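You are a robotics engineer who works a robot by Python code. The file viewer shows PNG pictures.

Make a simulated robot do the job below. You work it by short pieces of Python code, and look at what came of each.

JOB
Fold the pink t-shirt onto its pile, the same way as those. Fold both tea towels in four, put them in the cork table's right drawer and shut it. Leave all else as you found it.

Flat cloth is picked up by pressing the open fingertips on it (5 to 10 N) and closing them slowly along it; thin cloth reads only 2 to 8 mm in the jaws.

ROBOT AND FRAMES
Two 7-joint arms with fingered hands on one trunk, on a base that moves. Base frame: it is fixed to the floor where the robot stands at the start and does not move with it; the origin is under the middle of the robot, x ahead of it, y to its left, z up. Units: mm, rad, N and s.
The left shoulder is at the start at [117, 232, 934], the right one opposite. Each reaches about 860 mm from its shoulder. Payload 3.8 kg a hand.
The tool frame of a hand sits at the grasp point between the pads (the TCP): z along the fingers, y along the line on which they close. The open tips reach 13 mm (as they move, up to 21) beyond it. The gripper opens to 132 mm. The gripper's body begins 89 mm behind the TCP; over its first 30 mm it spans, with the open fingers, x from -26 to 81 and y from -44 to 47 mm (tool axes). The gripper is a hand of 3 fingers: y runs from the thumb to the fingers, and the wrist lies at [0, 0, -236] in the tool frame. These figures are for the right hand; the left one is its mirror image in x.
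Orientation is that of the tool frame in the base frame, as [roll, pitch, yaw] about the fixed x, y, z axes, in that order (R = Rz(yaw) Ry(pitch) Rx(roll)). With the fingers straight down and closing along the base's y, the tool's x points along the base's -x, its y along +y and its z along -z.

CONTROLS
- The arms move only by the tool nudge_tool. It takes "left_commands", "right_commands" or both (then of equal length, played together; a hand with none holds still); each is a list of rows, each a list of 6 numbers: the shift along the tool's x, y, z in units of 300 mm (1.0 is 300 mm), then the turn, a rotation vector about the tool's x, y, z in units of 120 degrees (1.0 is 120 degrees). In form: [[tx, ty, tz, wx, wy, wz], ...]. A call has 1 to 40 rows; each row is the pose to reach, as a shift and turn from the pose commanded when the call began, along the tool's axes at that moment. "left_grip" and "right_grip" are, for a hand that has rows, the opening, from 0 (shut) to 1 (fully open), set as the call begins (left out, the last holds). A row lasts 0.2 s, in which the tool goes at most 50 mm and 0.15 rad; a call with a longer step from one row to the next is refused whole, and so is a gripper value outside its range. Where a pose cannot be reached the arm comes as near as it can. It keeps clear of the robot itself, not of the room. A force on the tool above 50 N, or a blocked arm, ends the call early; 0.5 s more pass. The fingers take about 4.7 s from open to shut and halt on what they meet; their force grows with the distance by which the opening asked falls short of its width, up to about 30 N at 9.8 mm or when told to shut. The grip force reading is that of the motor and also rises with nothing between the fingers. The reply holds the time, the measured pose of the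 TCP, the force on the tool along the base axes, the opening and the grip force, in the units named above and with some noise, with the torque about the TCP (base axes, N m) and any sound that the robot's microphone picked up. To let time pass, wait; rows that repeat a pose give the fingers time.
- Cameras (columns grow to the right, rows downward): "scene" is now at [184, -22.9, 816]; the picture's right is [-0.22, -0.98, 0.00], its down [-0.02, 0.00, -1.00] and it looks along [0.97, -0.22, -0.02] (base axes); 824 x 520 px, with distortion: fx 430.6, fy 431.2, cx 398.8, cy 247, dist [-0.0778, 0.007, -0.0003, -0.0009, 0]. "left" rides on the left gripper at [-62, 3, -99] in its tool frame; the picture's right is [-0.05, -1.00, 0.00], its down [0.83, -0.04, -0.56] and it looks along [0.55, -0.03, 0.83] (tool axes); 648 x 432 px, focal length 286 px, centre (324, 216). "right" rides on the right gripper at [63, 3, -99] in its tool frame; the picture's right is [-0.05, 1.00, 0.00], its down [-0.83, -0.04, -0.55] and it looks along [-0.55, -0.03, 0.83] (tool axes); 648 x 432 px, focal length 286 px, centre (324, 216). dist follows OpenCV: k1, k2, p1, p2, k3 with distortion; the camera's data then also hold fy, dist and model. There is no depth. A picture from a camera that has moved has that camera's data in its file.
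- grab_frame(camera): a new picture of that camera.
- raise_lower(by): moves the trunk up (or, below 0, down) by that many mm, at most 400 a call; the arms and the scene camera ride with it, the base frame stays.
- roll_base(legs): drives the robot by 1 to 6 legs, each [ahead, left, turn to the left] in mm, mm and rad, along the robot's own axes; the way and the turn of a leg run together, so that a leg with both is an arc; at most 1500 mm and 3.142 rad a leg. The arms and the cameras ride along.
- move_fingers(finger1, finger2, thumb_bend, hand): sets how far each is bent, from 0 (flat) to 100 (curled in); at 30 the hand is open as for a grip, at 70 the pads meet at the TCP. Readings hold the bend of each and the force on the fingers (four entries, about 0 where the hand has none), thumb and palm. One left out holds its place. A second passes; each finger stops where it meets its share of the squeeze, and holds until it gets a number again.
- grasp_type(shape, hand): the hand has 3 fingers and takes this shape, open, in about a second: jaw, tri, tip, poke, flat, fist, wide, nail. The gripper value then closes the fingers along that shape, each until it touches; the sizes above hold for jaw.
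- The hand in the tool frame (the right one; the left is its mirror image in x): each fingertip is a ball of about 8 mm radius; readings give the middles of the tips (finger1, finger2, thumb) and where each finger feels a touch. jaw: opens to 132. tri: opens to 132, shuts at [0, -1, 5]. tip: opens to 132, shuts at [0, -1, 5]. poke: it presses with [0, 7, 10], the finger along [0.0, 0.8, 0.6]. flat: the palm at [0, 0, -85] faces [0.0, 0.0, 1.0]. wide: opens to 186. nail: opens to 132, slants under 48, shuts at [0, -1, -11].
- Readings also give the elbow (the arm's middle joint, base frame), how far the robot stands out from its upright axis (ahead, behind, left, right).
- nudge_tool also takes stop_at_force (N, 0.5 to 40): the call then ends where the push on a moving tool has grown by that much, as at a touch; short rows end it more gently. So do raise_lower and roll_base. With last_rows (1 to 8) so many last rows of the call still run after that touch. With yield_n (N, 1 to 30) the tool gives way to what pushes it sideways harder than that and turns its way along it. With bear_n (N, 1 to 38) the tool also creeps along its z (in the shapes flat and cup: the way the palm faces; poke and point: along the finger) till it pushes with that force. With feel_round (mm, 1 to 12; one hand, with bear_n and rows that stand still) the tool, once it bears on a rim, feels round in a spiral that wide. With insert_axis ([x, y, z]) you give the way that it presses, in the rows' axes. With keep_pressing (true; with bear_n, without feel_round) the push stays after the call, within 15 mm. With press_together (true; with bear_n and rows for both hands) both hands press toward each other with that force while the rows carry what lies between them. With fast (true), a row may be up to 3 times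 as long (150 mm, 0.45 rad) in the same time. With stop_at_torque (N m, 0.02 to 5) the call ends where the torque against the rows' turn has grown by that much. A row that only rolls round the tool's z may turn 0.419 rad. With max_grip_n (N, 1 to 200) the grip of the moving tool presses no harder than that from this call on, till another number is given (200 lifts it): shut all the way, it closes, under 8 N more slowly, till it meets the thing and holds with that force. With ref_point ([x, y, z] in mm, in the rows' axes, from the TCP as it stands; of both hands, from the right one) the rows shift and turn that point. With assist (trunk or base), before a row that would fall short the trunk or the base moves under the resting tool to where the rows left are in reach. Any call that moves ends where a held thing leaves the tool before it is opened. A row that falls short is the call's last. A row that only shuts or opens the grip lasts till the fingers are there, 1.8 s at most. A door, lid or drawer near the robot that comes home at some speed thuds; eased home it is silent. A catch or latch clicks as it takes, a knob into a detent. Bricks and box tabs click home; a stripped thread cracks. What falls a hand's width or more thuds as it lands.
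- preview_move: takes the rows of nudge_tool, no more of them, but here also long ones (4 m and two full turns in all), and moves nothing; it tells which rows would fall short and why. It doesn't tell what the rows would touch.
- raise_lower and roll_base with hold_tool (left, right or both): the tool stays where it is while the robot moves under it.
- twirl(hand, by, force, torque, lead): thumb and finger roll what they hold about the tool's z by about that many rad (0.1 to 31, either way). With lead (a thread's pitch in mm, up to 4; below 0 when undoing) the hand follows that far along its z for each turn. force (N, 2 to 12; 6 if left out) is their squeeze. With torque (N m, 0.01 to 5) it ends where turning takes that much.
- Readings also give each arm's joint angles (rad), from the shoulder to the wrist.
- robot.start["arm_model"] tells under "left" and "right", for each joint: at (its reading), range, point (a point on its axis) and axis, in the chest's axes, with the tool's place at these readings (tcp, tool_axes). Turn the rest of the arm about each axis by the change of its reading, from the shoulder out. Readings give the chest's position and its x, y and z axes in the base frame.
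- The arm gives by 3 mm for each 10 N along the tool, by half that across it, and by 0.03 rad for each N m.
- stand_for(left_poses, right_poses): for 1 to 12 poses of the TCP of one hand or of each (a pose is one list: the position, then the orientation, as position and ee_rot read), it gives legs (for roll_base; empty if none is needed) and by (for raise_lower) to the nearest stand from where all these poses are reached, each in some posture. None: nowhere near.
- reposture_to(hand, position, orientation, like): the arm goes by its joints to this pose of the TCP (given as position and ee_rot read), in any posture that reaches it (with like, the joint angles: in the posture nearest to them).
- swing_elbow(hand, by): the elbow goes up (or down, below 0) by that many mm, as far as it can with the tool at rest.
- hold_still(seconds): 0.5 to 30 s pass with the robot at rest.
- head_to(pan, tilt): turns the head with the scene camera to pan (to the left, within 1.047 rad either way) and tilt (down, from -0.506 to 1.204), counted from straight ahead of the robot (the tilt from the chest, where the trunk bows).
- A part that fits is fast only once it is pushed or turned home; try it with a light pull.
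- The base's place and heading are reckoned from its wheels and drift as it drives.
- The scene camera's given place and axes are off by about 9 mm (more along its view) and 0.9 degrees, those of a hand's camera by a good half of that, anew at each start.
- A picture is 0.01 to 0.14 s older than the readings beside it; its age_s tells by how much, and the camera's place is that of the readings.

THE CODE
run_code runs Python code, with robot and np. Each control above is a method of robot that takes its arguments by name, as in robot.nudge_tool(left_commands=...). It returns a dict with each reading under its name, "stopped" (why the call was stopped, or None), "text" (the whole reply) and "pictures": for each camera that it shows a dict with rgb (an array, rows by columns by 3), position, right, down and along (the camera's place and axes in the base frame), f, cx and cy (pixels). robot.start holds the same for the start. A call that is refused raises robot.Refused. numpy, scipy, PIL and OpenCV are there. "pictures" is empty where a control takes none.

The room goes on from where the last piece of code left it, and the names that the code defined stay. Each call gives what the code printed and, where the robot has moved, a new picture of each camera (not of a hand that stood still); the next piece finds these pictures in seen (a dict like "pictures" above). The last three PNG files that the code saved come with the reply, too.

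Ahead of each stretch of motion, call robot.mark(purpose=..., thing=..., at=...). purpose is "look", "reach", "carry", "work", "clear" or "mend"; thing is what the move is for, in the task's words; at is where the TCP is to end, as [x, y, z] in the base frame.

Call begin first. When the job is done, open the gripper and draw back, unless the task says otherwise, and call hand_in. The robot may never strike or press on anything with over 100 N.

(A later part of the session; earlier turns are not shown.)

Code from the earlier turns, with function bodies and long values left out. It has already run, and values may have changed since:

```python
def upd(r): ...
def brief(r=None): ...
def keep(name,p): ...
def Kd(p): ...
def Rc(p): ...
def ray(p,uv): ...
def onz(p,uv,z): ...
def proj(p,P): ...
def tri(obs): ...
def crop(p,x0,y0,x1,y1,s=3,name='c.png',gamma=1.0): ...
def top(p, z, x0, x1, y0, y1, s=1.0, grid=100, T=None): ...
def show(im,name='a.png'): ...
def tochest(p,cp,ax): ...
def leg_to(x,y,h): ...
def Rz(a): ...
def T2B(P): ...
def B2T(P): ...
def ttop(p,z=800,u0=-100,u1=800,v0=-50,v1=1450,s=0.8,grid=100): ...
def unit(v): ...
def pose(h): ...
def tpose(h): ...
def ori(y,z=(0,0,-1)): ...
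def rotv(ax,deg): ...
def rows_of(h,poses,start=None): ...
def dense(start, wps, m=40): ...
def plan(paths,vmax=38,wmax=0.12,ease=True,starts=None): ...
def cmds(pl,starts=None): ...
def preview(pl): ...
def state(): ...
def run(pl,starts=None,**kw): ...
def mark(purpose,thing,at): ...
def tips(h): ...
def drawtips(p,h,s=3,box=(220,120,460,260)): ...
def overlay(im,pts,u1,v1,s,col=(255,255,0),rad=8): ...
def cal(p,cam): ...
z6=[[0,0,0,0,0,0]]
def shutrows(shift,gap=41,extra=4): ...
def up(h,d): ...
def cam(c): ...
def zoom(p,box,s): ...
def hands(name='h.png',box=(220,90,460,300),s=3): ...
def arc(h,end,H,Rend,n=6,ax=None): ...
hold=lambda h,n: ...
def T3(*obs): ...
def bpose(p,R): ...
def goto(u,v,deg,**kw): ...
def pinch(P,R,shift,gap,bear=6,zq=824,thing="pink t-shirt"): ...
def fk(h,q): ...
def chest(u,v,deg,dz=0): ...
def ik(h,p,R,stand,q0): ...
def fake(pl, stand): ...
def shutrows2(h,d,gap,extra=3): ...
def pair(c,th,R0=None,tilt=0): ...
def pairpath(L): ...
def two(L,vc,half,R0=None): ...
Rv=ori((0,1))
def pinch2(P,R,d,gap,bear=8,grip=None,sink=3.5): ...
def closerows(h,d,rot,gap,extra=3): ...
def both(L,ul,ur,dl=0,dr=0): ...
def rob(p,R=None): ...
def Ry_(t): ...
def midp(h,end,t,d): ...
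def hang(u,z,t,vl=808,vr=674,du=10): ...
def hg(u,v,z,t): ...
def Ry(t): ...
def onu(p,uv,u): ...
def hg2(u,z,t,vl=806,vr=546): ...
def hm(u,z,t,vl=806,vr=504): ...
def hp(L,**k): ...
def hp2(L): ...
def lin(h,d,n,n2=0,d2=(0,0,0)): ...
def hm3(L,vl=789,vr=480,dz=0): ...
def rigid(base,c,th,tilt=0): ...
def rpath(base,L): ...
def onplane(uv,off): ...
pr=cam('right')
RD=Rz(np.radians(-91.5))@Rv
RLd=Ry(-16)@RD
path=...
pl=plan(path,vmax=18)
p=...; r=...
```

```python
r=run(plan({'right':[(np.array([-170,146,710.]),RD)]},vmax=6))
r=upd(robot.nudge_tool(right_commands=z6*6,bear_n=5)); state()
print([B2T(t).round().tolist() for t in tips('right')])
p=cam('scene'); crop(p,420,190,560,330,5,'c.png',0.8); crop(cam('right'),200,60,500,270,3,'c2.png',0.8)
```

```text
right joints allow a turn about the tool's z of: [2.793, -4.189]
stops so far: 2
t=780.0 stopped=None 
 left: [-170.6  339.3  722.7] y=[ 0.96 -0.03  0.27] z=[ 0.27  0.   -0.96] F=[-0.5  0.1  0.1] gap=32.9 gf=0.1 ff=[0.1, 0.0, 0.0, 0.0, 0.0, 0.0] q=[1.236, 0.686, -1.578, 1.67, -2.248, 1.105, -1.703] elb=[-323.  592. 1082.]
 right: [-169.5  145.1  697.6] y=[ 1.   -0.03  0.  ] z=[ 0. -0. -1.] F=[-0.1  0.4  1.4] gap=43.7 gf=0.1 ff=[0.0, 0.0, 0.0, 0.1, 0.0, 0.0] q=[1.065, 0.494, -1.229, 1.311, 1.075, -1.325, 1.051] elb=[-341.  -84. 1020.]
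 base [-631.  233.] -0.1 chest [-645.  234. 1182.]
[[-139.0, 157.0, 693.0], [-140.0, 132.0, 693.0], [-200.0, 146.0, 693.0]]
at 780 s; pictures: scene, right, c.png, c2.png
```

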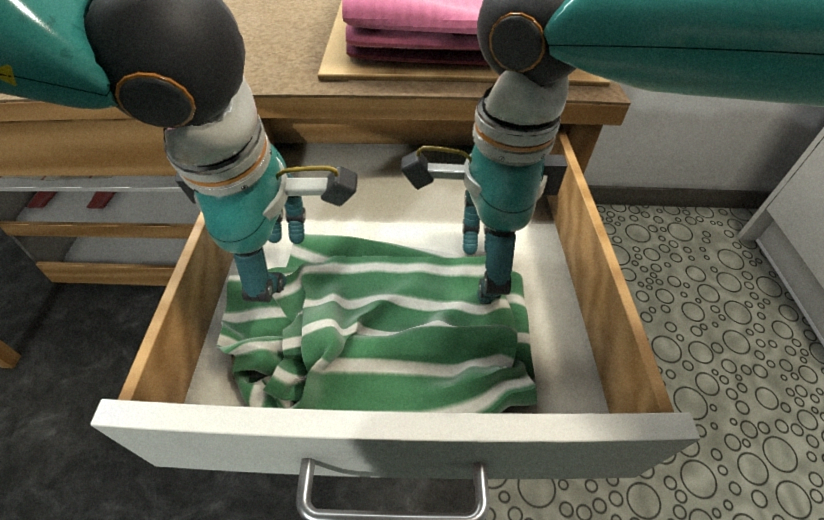

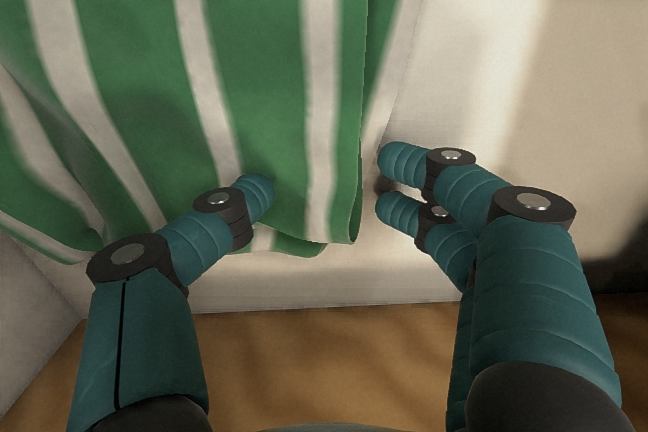

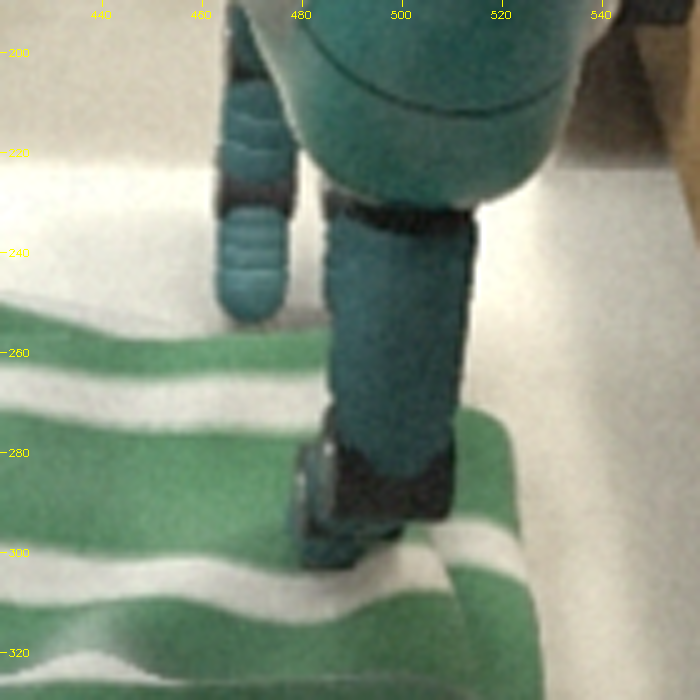

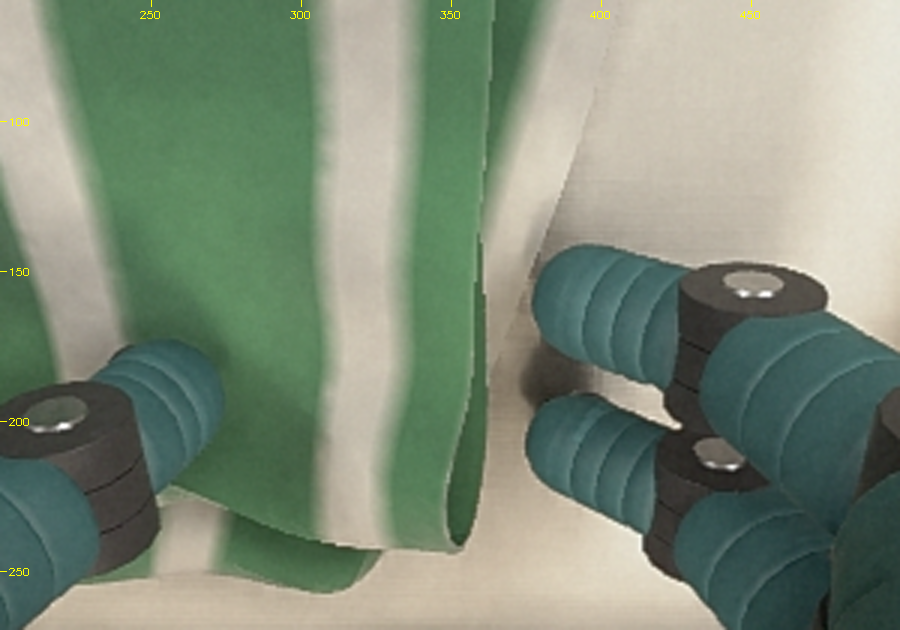

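```python
r=upd(robot.nudge_tool(right_commands=closerows('right',(-19,0,-1),(0,-4,0),44,extra=5),right_grip=0,bear_n=4)); state()
r=run(plan({'right':[up('right',(0,-3,22))]},vmax=8)); state()
p=cam('scene'); crop(p,400,190,580,350,5,'c.png',0.8); crop(cam('right'),160,60,500,300,3,'c2.png',0.8)
```

```text
t=783.0 stopped=None 
 left: [-170.6  339.3  722.8] y=[ 0.96 -0.03  0.27] z=[ 0.27  0.   -0.96] F=[-0.5  0.1  0.2] gap=32.9 gf=0.0 ff=[0.0, 0.0, 0.0, 0.1, 0.0, 0.0] q=[1.236, 0.688, -1.578, 1.67, -2.248, 1.105, -1.703] elb=[-323.  592. 1082.]
 right: [-188.9  145.5  698.6] y=[ 1.   -0.03  0.07] z=[ 0.07  0.   -1.  ] F=[0.1 0.3 4.6] gap=0.9 gf=30.0 ff=[0.0, 0.0, 0.1, 0.0, 0.0, 0.0] q=[1.025, 0.548, -1.246, 1.475, 0.977, -1.316, 1.166] elb=[-350. -104. 1015.]
 base [-631.  233.] -0.1 chest [-646.  234. 1182.]
right joints allow a turn about the tool's z of: [2.618, -4.363]
stops so far: 2
t=784.4 stopped=None 
 left: [-170.4  339.4  722.9] y=[ 0.96 -0.03  0.27] z=[ 0.27  0.   -0.96] F=[-0.5  0.4  0.2] gap=32.9 gf=0.1 ff=[0.0, 0.1, 0.0, 0.0, 0.0, 0.0] q=[1.236, 0.688, -1.578, 1.67, -2.248, 1.105, -1.703] elb=[-323.  592. 1082.]
 right: [-189.1  142.6  719.5] y=[ 1.   -0.03  0.07] z=[ 0.07  0.   -1.  ] F=[-0.1  0.3 -0.4] gap=0.7 gf=29.8 ff=[0.1, 0.0, 0.0, 0.0, 0.0, 0.0] q=[1.04, 0.579, -1.227, 1.536, 0.997, -1.356, 1.182] elb=[-348. -111. 1024.]
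 base [-631.  233.] -0.1 chest [-645.  234. 1182.]
at 784 s; pictures: scene, right, c.png, c2.png
```

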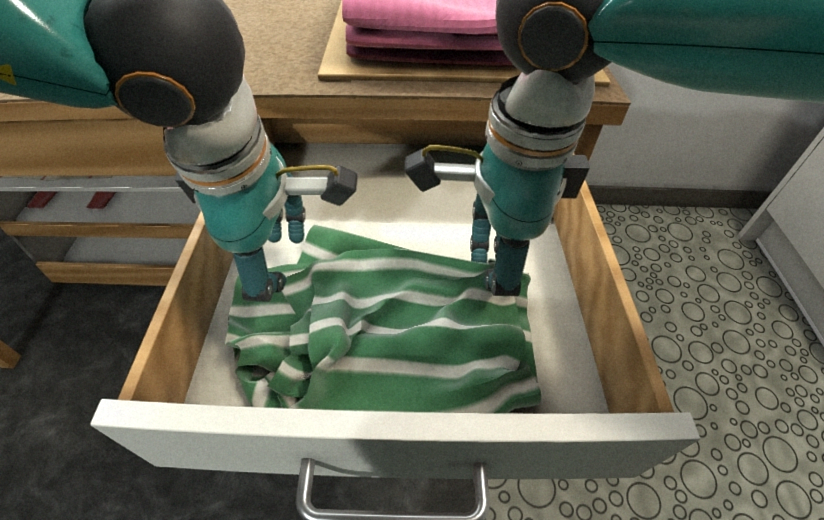

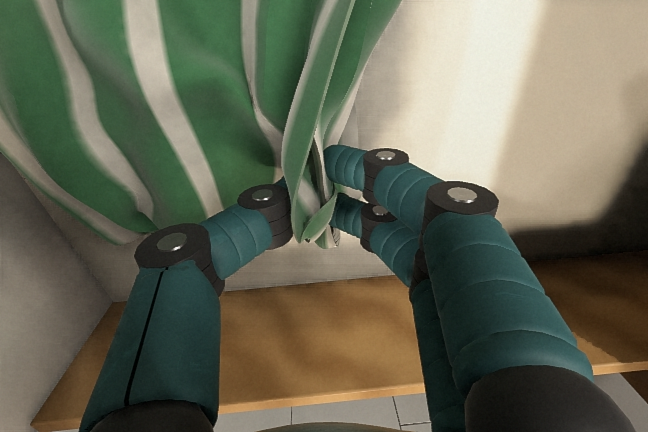

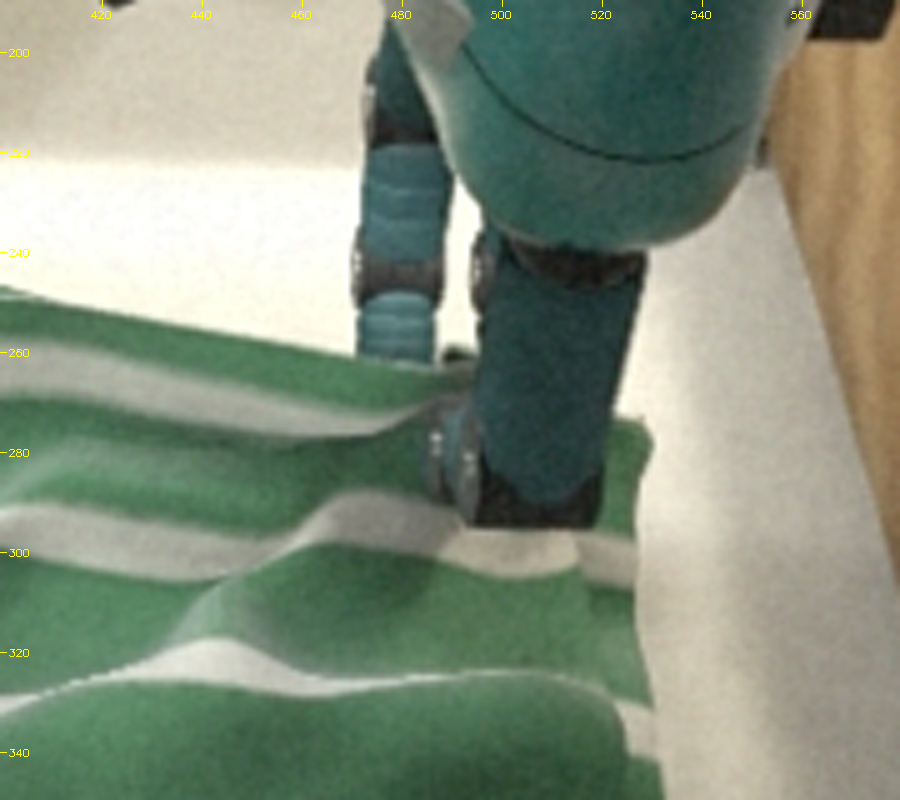

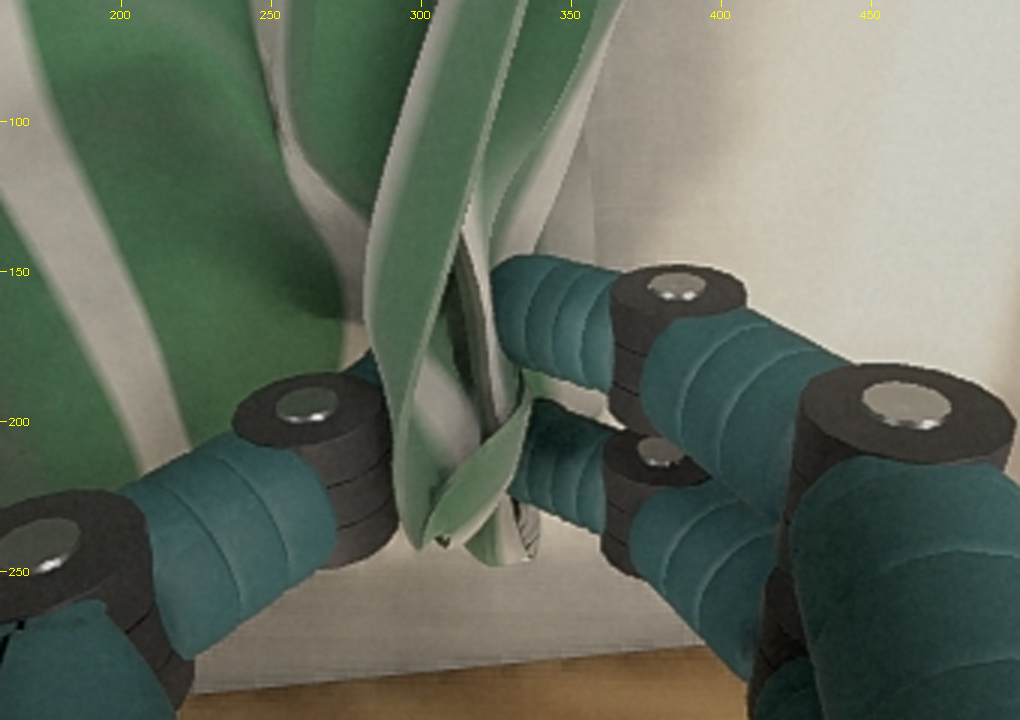

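```python
p=cam('scene'); pr=cam('right')
print(T3((p,(529,275)),(pr,(325,247))), [B2T(onz(pr,(325,247),z)).round() for z in (685,700,715)])
crop(pr,270,130,380,270,7,'c2.png',0.8)
```

```text
(array([-190.2,  110.3,  712.3]), [1.2, 1.2]) [array([-189.,   86.,  685.]), array([-190.,   99.,  700.]), array([-190.,  111.,  715.])]
at 784 s; pictures: c2.png
```

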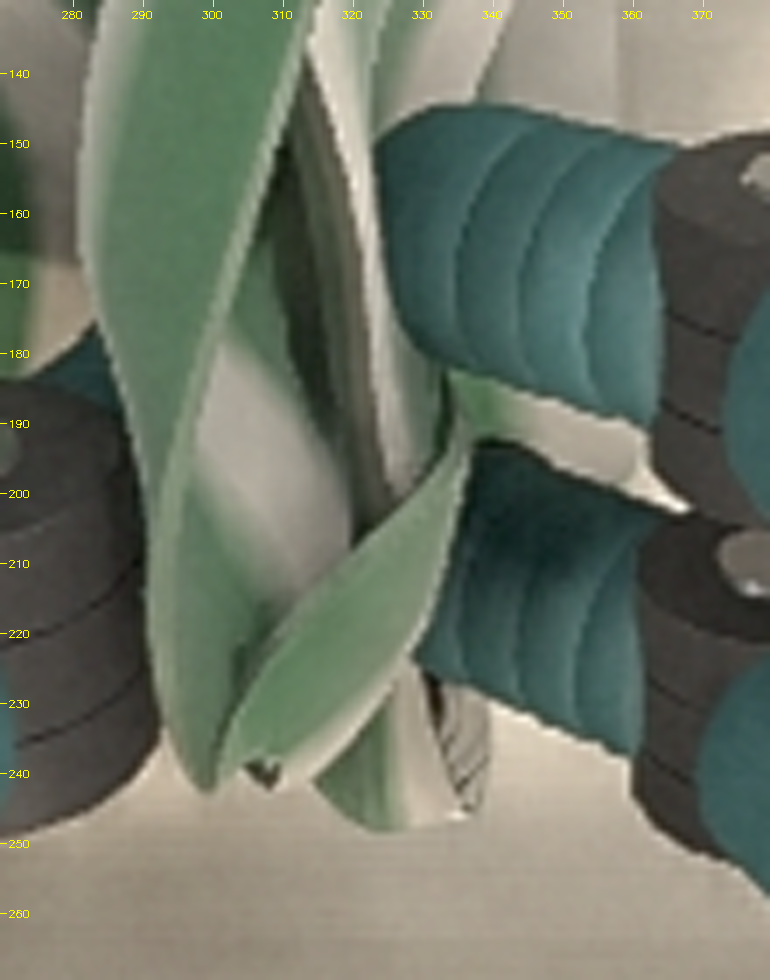

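```python
r=run(plan({'right':[up('right',(0,0,-18))]},vmax=8))
r=upd(robot.nudge_tool(right_commands=z6*3,bear_n=3))
r=upd(robot.nudge_tool(right_commands=lin('right',(13,0,0),7),right_grip=0.22,bear_n=3)); state()
p=cam('scene'); crop(p,400,190,580,350,5,'c.png',0.8); crop(cam('right'),160,60,500,300,3,'c2.png',0.8)
```

```text
right joints allow a turn about the tool's z of: [2.618, -4.363]
stops so far: 2
t=788.5 stopped=None 
 left: [-170.9  339.3  722.7] y=[ 0.96 -0.03  0.27] z=[ 0.27  0.   -0.96] F=[-0.4  0.2  0.2] gap=32.9 gf=0.0 ff=[0.0, 0.0, 0.0, 0.0, 0.1, 0.0] q=[1.236, 0.686, -1.578, 1.67, -2.248, 1.105, -1.703] elb=[-323.  592. 1082.]
 right: [-176.1  142.3  699.3] y=[ 1.   -0.03  0.06] z=[ 0.06  0.   -1.  ] F=[-1.2  0.2  3.6] gap=29.7 gf=0.0 ff=[0.0, 0.1, 0.1, 0.1, 0.0, 0.0] q=[1.031, 0.538, -1.23, 1.422, 0.993, -1.309, 1.121] elb=[-349. -100. 1016.]
 base [-631.  233.] -0.1 chest [-646.  234. 1182.]
at 789 s; pictures: scene, right, c.png, c2.png
```

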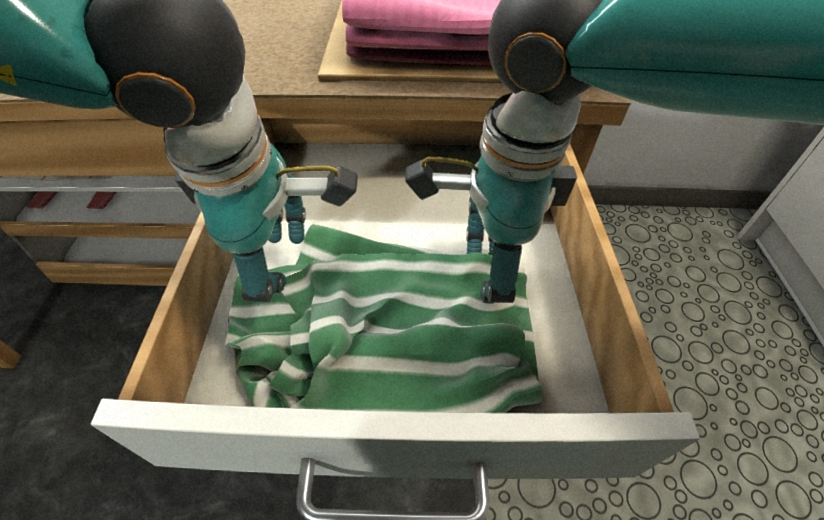

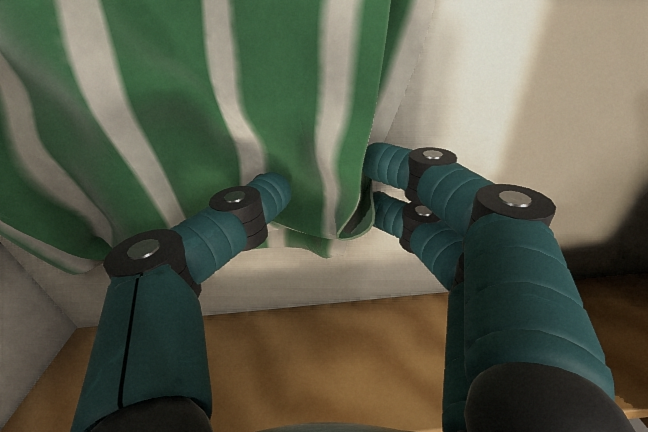

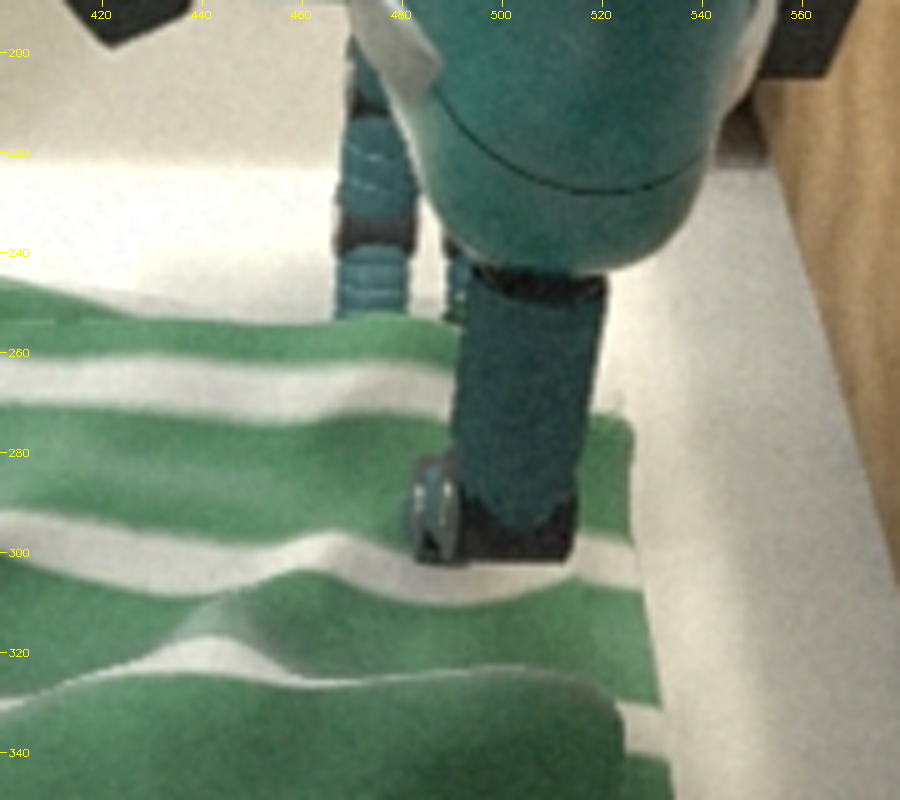

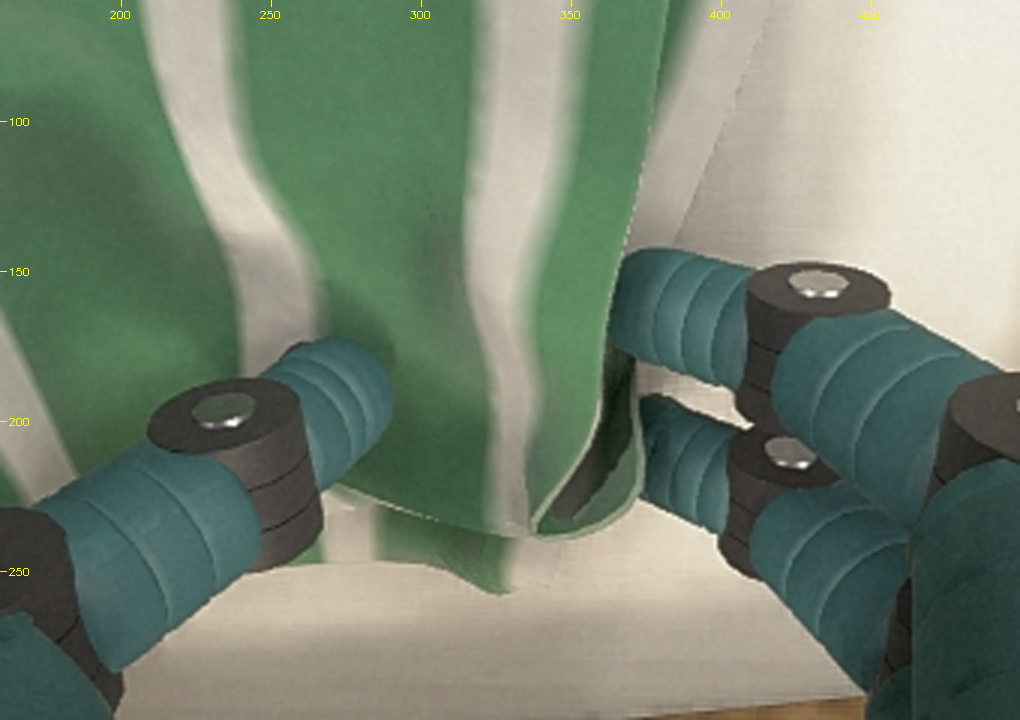

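```python
p0,R0=tpose('right'); th=B2T(tips('right')[2]); Q=Ry(-11)
p1=th+Q@(p0-th)+np.array([0,0,1.5]); R1=Q@R0
r=run(plan({'right':[(p1,R1)]},vmax=5,wmax=0.06))
r=upd(robot.nudge_tool(right_commands=closerows('right',(-12,0,1.5),(0,0,0),30,extra=4),right_grip=0)); state()
r=run(plan({'right':[(tpose('right')[0]+np.array([8,-3,20]),Ry(-6)@RD)]},vmax=8)); state()
p=cam('scene'); crop(p,400,190,580,350,5,'c.png',0.8); crop(cam('right'),160,60,500,300,3,'c2.png',0.8)
```

```text
right joints allow a turn about the tool's z of: [2.618, -5.236]
stops so far: 2
t=792.4 stopped=None 
 left: [-170.6  339.3  722.6] y=[ 0.96 -0.03  0.27] z=[ 0.27  0.   -0.96] F=[-0.1  0.1  0.3] gap=32.9 gf=0.0 ff=[0.1, 0.0, 0.0, 0.0, 0.0, 0.1] q=[1.236, 0.686, -1.578, 1.67, -2.248, 1.105, -1.703] elb=[-323.  592. 1082.]
 right: [-189.9  142.2  705.2] y=[ 0.97 -0.02  0.25] z=[ 0.25  0.   -0.97] F=[0.2 0.8 0. ] gap=0.0 gf=29.6 ff=[0.0, 0.0, 0.1, 0.1, 0.0, 0.1] q=[0.97, 0.602, -1.271, 1.658, 0.73, -1.297, 1.33] elb=[-365. -124. 1008.]
 base [-631.  233.] -0.1 chest [-645.  234. 1182.]
right joints allow a turn about the tool's z of: [2.618, -4.363]
stops so far: 2
t=794.0 stopped=None 
 left: [-170.6  339.3  722.7] y=[ 0.96 -0.03  0.27] z=[ 0.27  0.   -0.96] F=[-0.4  0.1  0.2] gap=32.9 gf=0.0 ff=[0.0, 0.0, 0.1, 0.0, 0.0, 0.1] q=[1.236, 0.688, -1.578, 1.67, -2.248, 1.105, -1.703] elb=[-323.  592. 1082.]
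 right: [-181.2  139.8  726. ] y=[ 0.99 -0.03  0.11] z=[ 0.11  0.   -0.99] F=[ 0.2  0.3 -0.3] gap=0.0 gf=30.1 ff=[0.0, 0.0, 0.1, 0.0, 0.1, 0.1] q=[1.033, 0.592, -1.21, 1.562, 0.953, -1.361, 1.194] elb=[-350. -115. 1024.]
 base [-631.  233.] -0.1 chest [-645.  234. 1182.]
at 794 s; pictures: scene, right, c.png, c2.png
```

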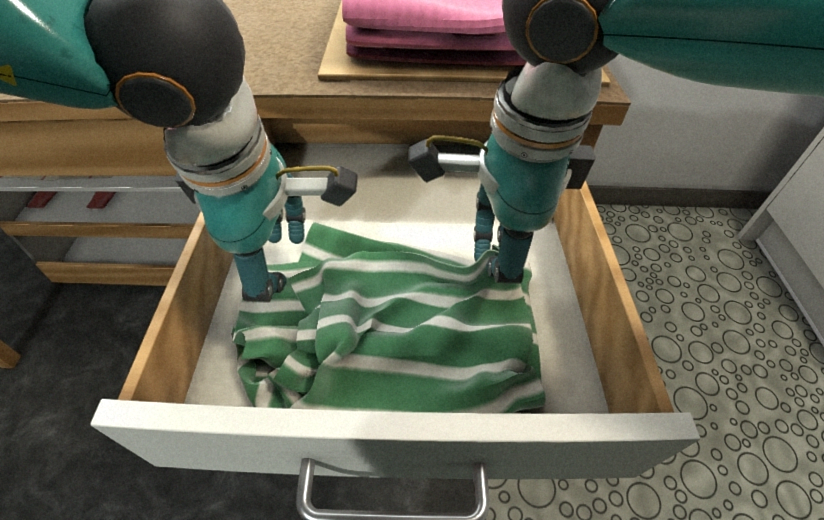

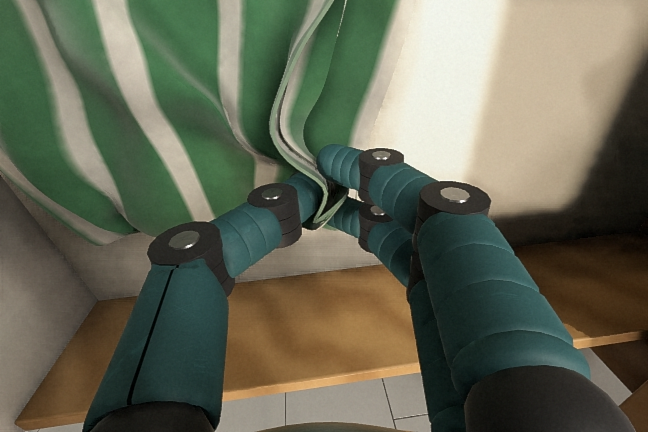

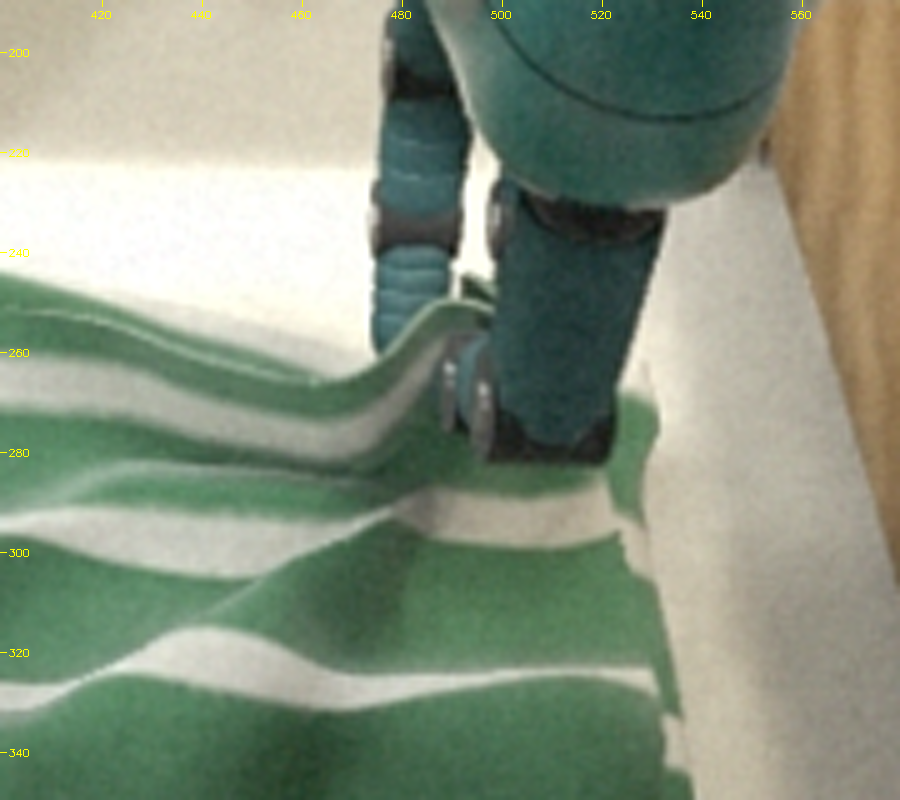

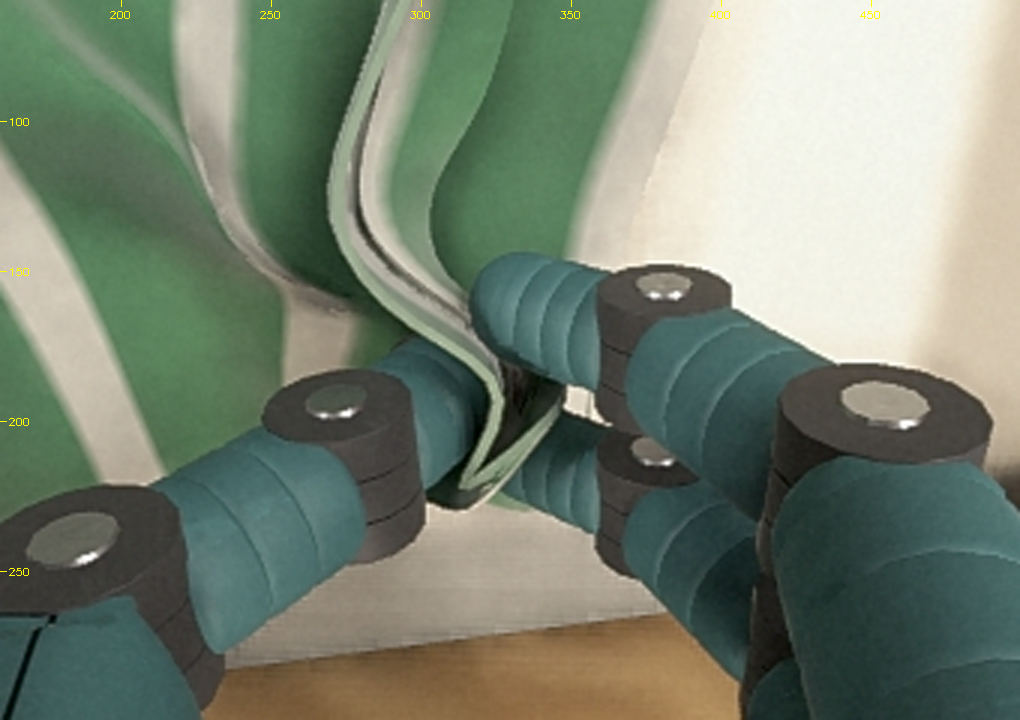

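```python
p=cam('scene'); pl=cam('left')
show(np.hstack([ttop(p,690,-300,-100,260,430,3,25),ttop(pl,690,-300,-100,260,430,3,25)]),'t.png')
crop(pl,200,40,560,320,3,'c2.png',0.8); crop(p,210,210,380,380,5,'c.png',0.8)
```

```text
at 794 s; pictures: t.png, c2.png, c.png
```

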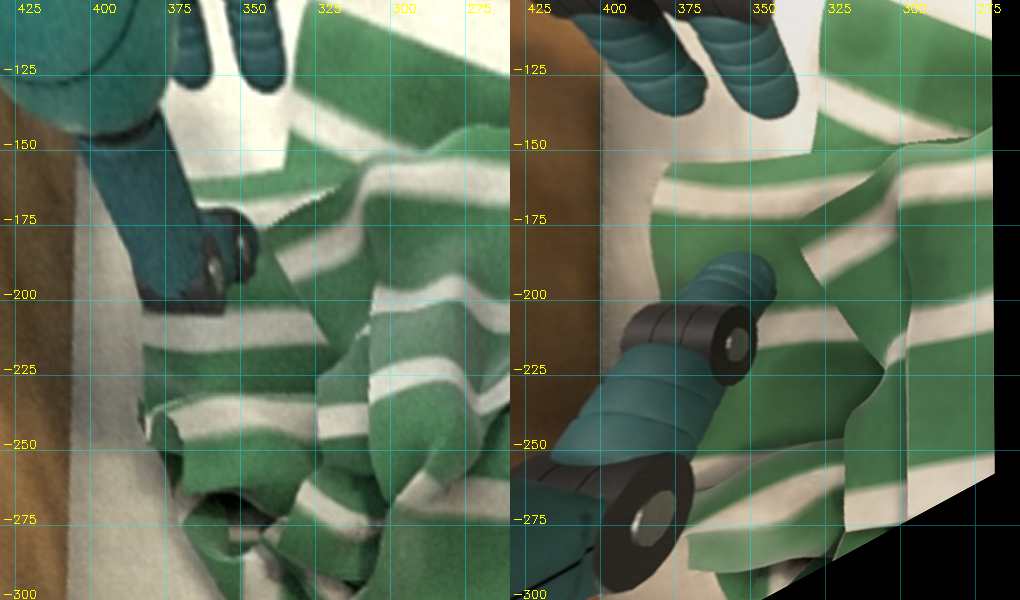

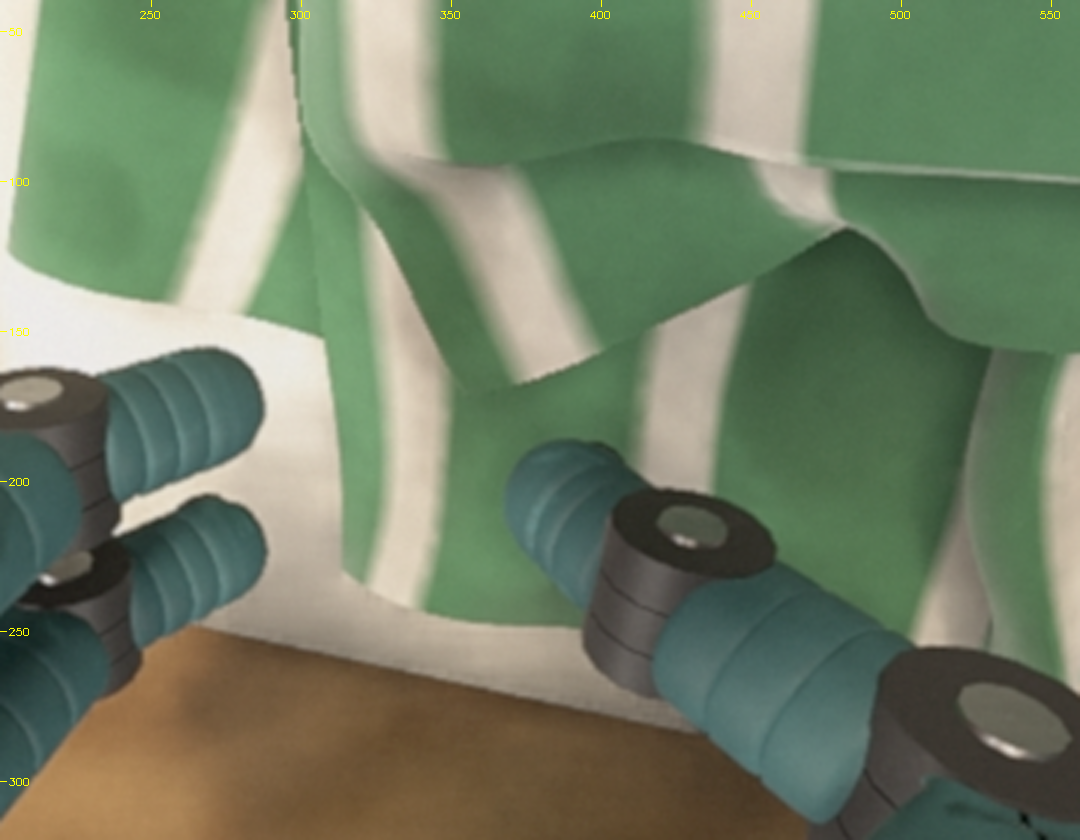

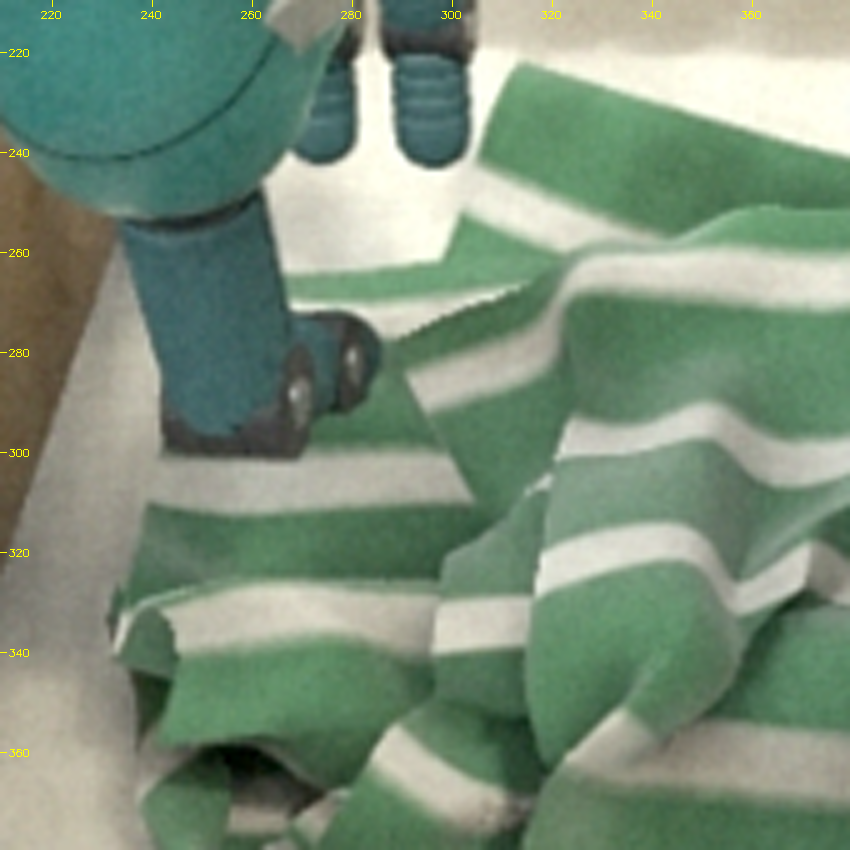

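```python
RLd=rotv((1,0,0),-8)@Ry(-16)@RD
p0,R0=tpose('left'); tl=R0.T@(B2T(tips('left')[2])-p0); print(tl)
tgt=np.array([-183,321,703.])-RLd@tl
pl=plan({'left':[(tgt+np.array([0,2,9]),RLd),(tgt,RLd)]},vmax=8); r=preview(pl)
if 'every row' in r['text']:
    r=run(pl)
    r=upd(robot.nudge_tool(left_commands=z6*6,bear_n=3)); state()
    print([B2T(t).round().tolist() for t in tips('left')])
    crop(cam('left'),200,40,560,320,3,'c2.png',0.8)
```

```text
[  0.5 -24.6   4.4]
every row is in reach
left fingertips at the last pose, as now bent (base frame): [[810.0, -98.0, 718.0], [819.0, -76.0, 715.0], [770.0, -71.0, 703.0]]
left joints allow a turn about the tool's z of: [2.269, -5.585]
stops so far: 2
t=797.6 stopped=None 
 left: [-158.4  320.1  708.5] y=[0.96 0.02 0.28] z=[ 0.28 -0.14 -0.95] F=[-0.7  0.5  1. ] gap=32.9 gf=0.0 ff=[0.0, 0.0, 0.0, 0.1, 0.0, 0.1] q=[1.18, 0.688, -1.539, 1.604, -2.246, 0.941, -1.738] elb=[-331.  597. 1068.]
 right: [-181.4  139.8  725.7] y=[ 0.99 -0.03  0.11] z=[ 0.11  0.   -0.99] F=[-0.   0.1 -0.4] gap=0.0 gf=30.1 ff=[0.0, 0.0, 0.0, 0.1, 0.0, 0.0] q=[1.033, 0.592, -1.211, 1.562, 0.953, -1.361, 1.196] elb=[-350. -115. 1024.]
 base [-631.  233.] -0.1 chest [-645.  234. 1182.]
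[[-134.0, 308.0, 712.0], [-133.0, 332.0, 708.0], [-181.0, 320.0, 697.0]]
at 798 s; pictures: scene, left, c2.png
```

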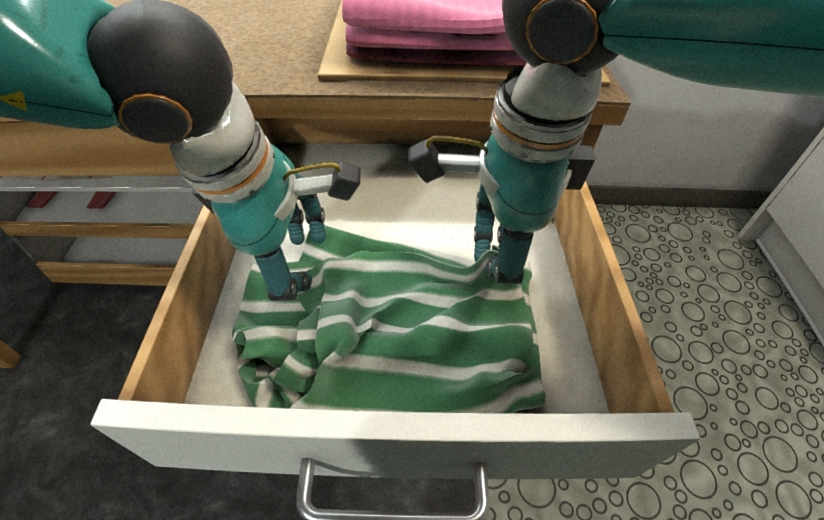

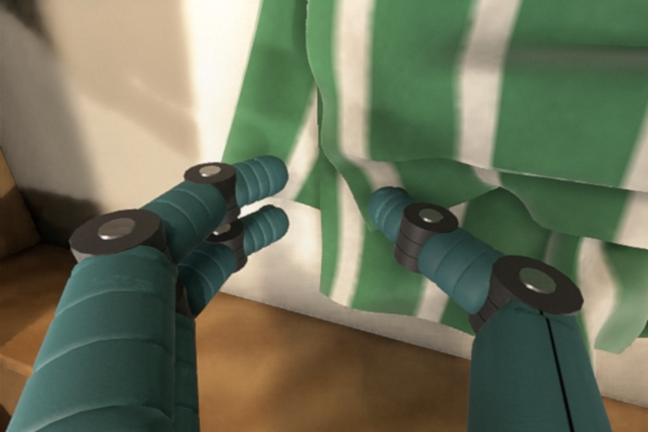

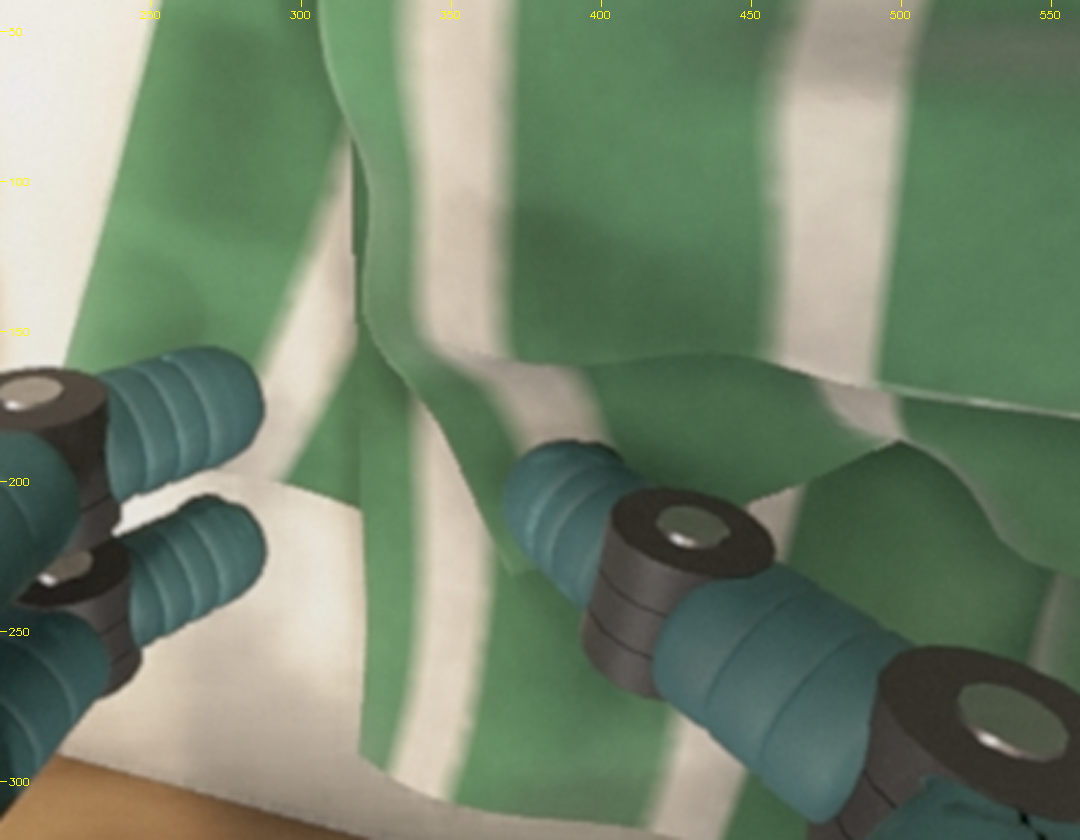

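```python
mark('mend','green tea towel',[-146,355,707])
r=upd(robot.nudge_tool(left_commands=lin('left',(13,35,0),10)+lin('left',(13,35,0),1),bear_n=2.5)); state()
p=cam('scene'); pl=cam('left')
crop(pl,200,40,560,320,3,'c2.png',0.8); crop(p,210,210,380,380,5,'c.png',0.8)
```

```text
t=800.1 stopped=None 
 left: [-144.8  354.5  706.3] y=[0.96 0.02 0.28] z=[ 0.28 -0.14 -0.95] F=[-1.2 -1.1  2.3] gap=33.1 gf=0.1 ff=[0.1, 0.2, 0.0, 0.0, 0.0, 0.0] q=[1.171, 0.754, -1.543, 1.58, -2.197, 0.88, -1.824] elb=[-338.  617. 1075.]
 right: [-181.4  140.   725.7] y=[ 0.99 -0.03  0.11] z=[ 0.11  0.   -0.99] F=[ 0.3  1.5 -0.5] gap=0.0 gf=30.3 ff=[0.0, 0.0, 0.1, 0.0, 0.0, 0.0] q=[1.033, 0.592, -1.21, 1.562, 0.953, -1.361, 1.196] elb=[-350. -115. 1024.]
 base [-631.  233.] -0.1 chest [-645.  234. 1182.]
at 800 s; pictures: scene, left, c2.png, c.png
```

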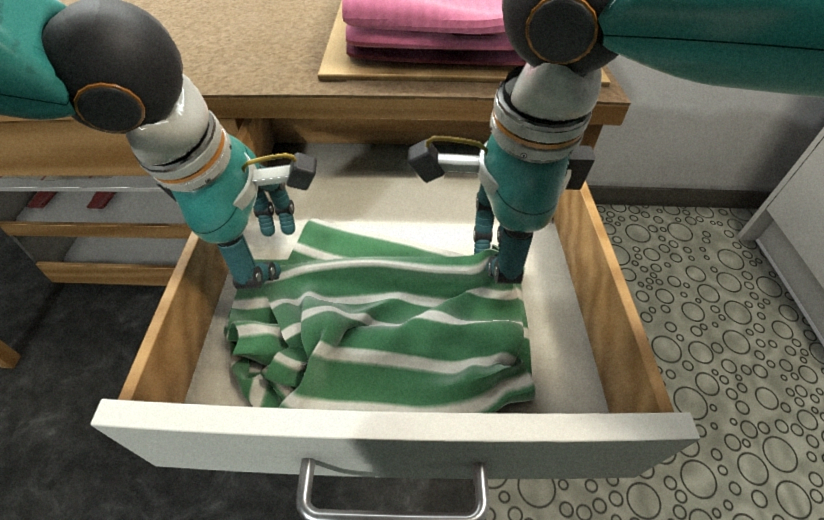

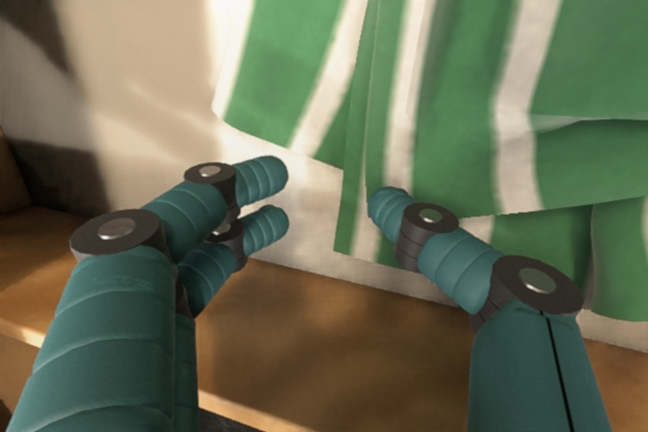

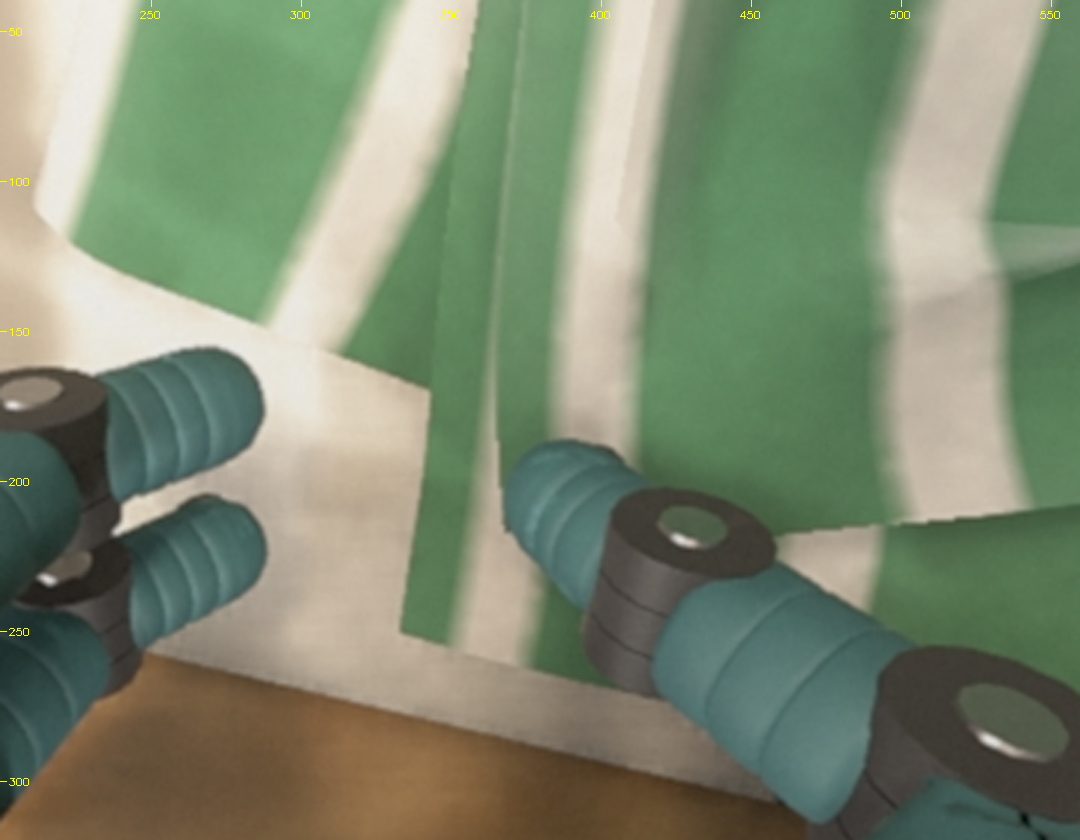

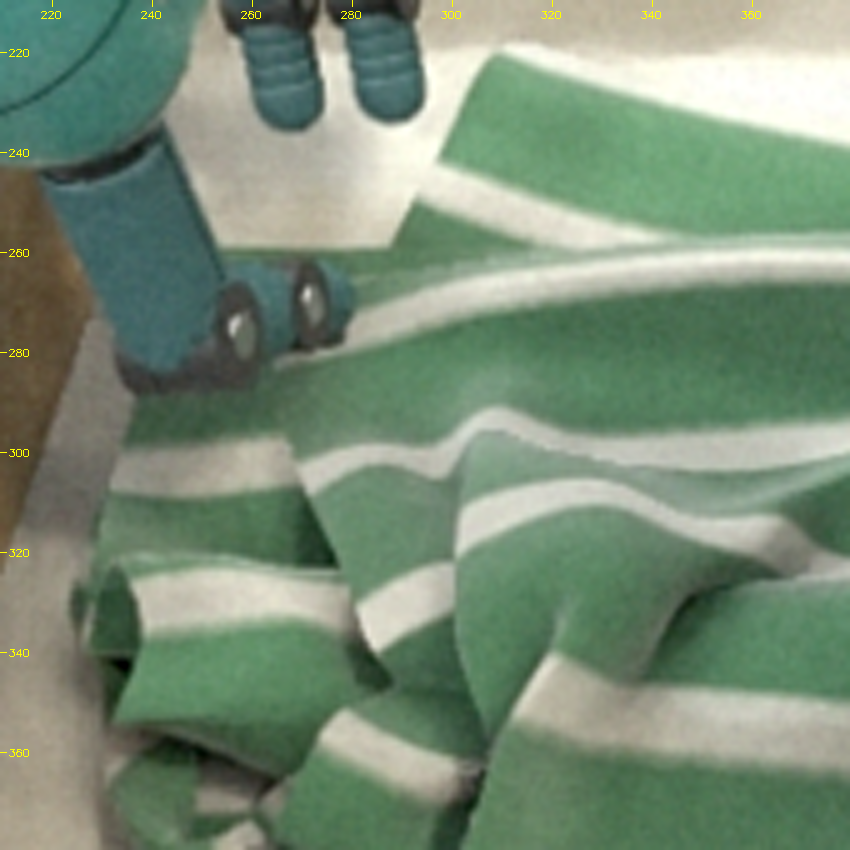

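```python
for n,a,b in [('C3xC2',(288,259),(343,169)),('C4 stripe2 end',(270,305),(523,211)),('C3 corner',None,(333,251)),('C4 edge',None,(367,200)),('C4 hem',None,(460,218)),('C2 stripe',(294,246),(302,152)),('C3 hem',None,(396,268))]:
    print(n,B2T(onz(pl,b,687)).round(), T3((p,a),(pl,b)) if a else '')
print('wall',B2T(onz(pl,(400,292),681)).round(),B2T(onz(pl,(250,258),681)).round())
print([B2T(t).round().tolist() for t in tips('left')])
```

```text
C3xC2 [-146.  343.  687.] (array([-144.3,  347.5,  679.6]), [2.2, 2.2])
C4 stripe2 end [-221.  349.  687.] (array([-215.9,  347.9,  699.5]), [2.8, 2.8])
C3 corner [-145.  387.  687.] 
C4 edge [-158.  356.  687.] 
C4 hem [-199.  357.  687.] 
C2 stripe [-126.  338.  687.] (array([-122.2,  344.2,  675.5]), [3.3, 3.3])
C3 hem [-177.  389.  687.] 
wall [-183.  407.  681.] [-93. 408. 681.]
[[-120.0, 343.0, 710.0], [-120.0, 367.0, 706.0], [-167.0, 354.0, 695.0]]
at 800 s; pictures: none, as the robot has not moved
```

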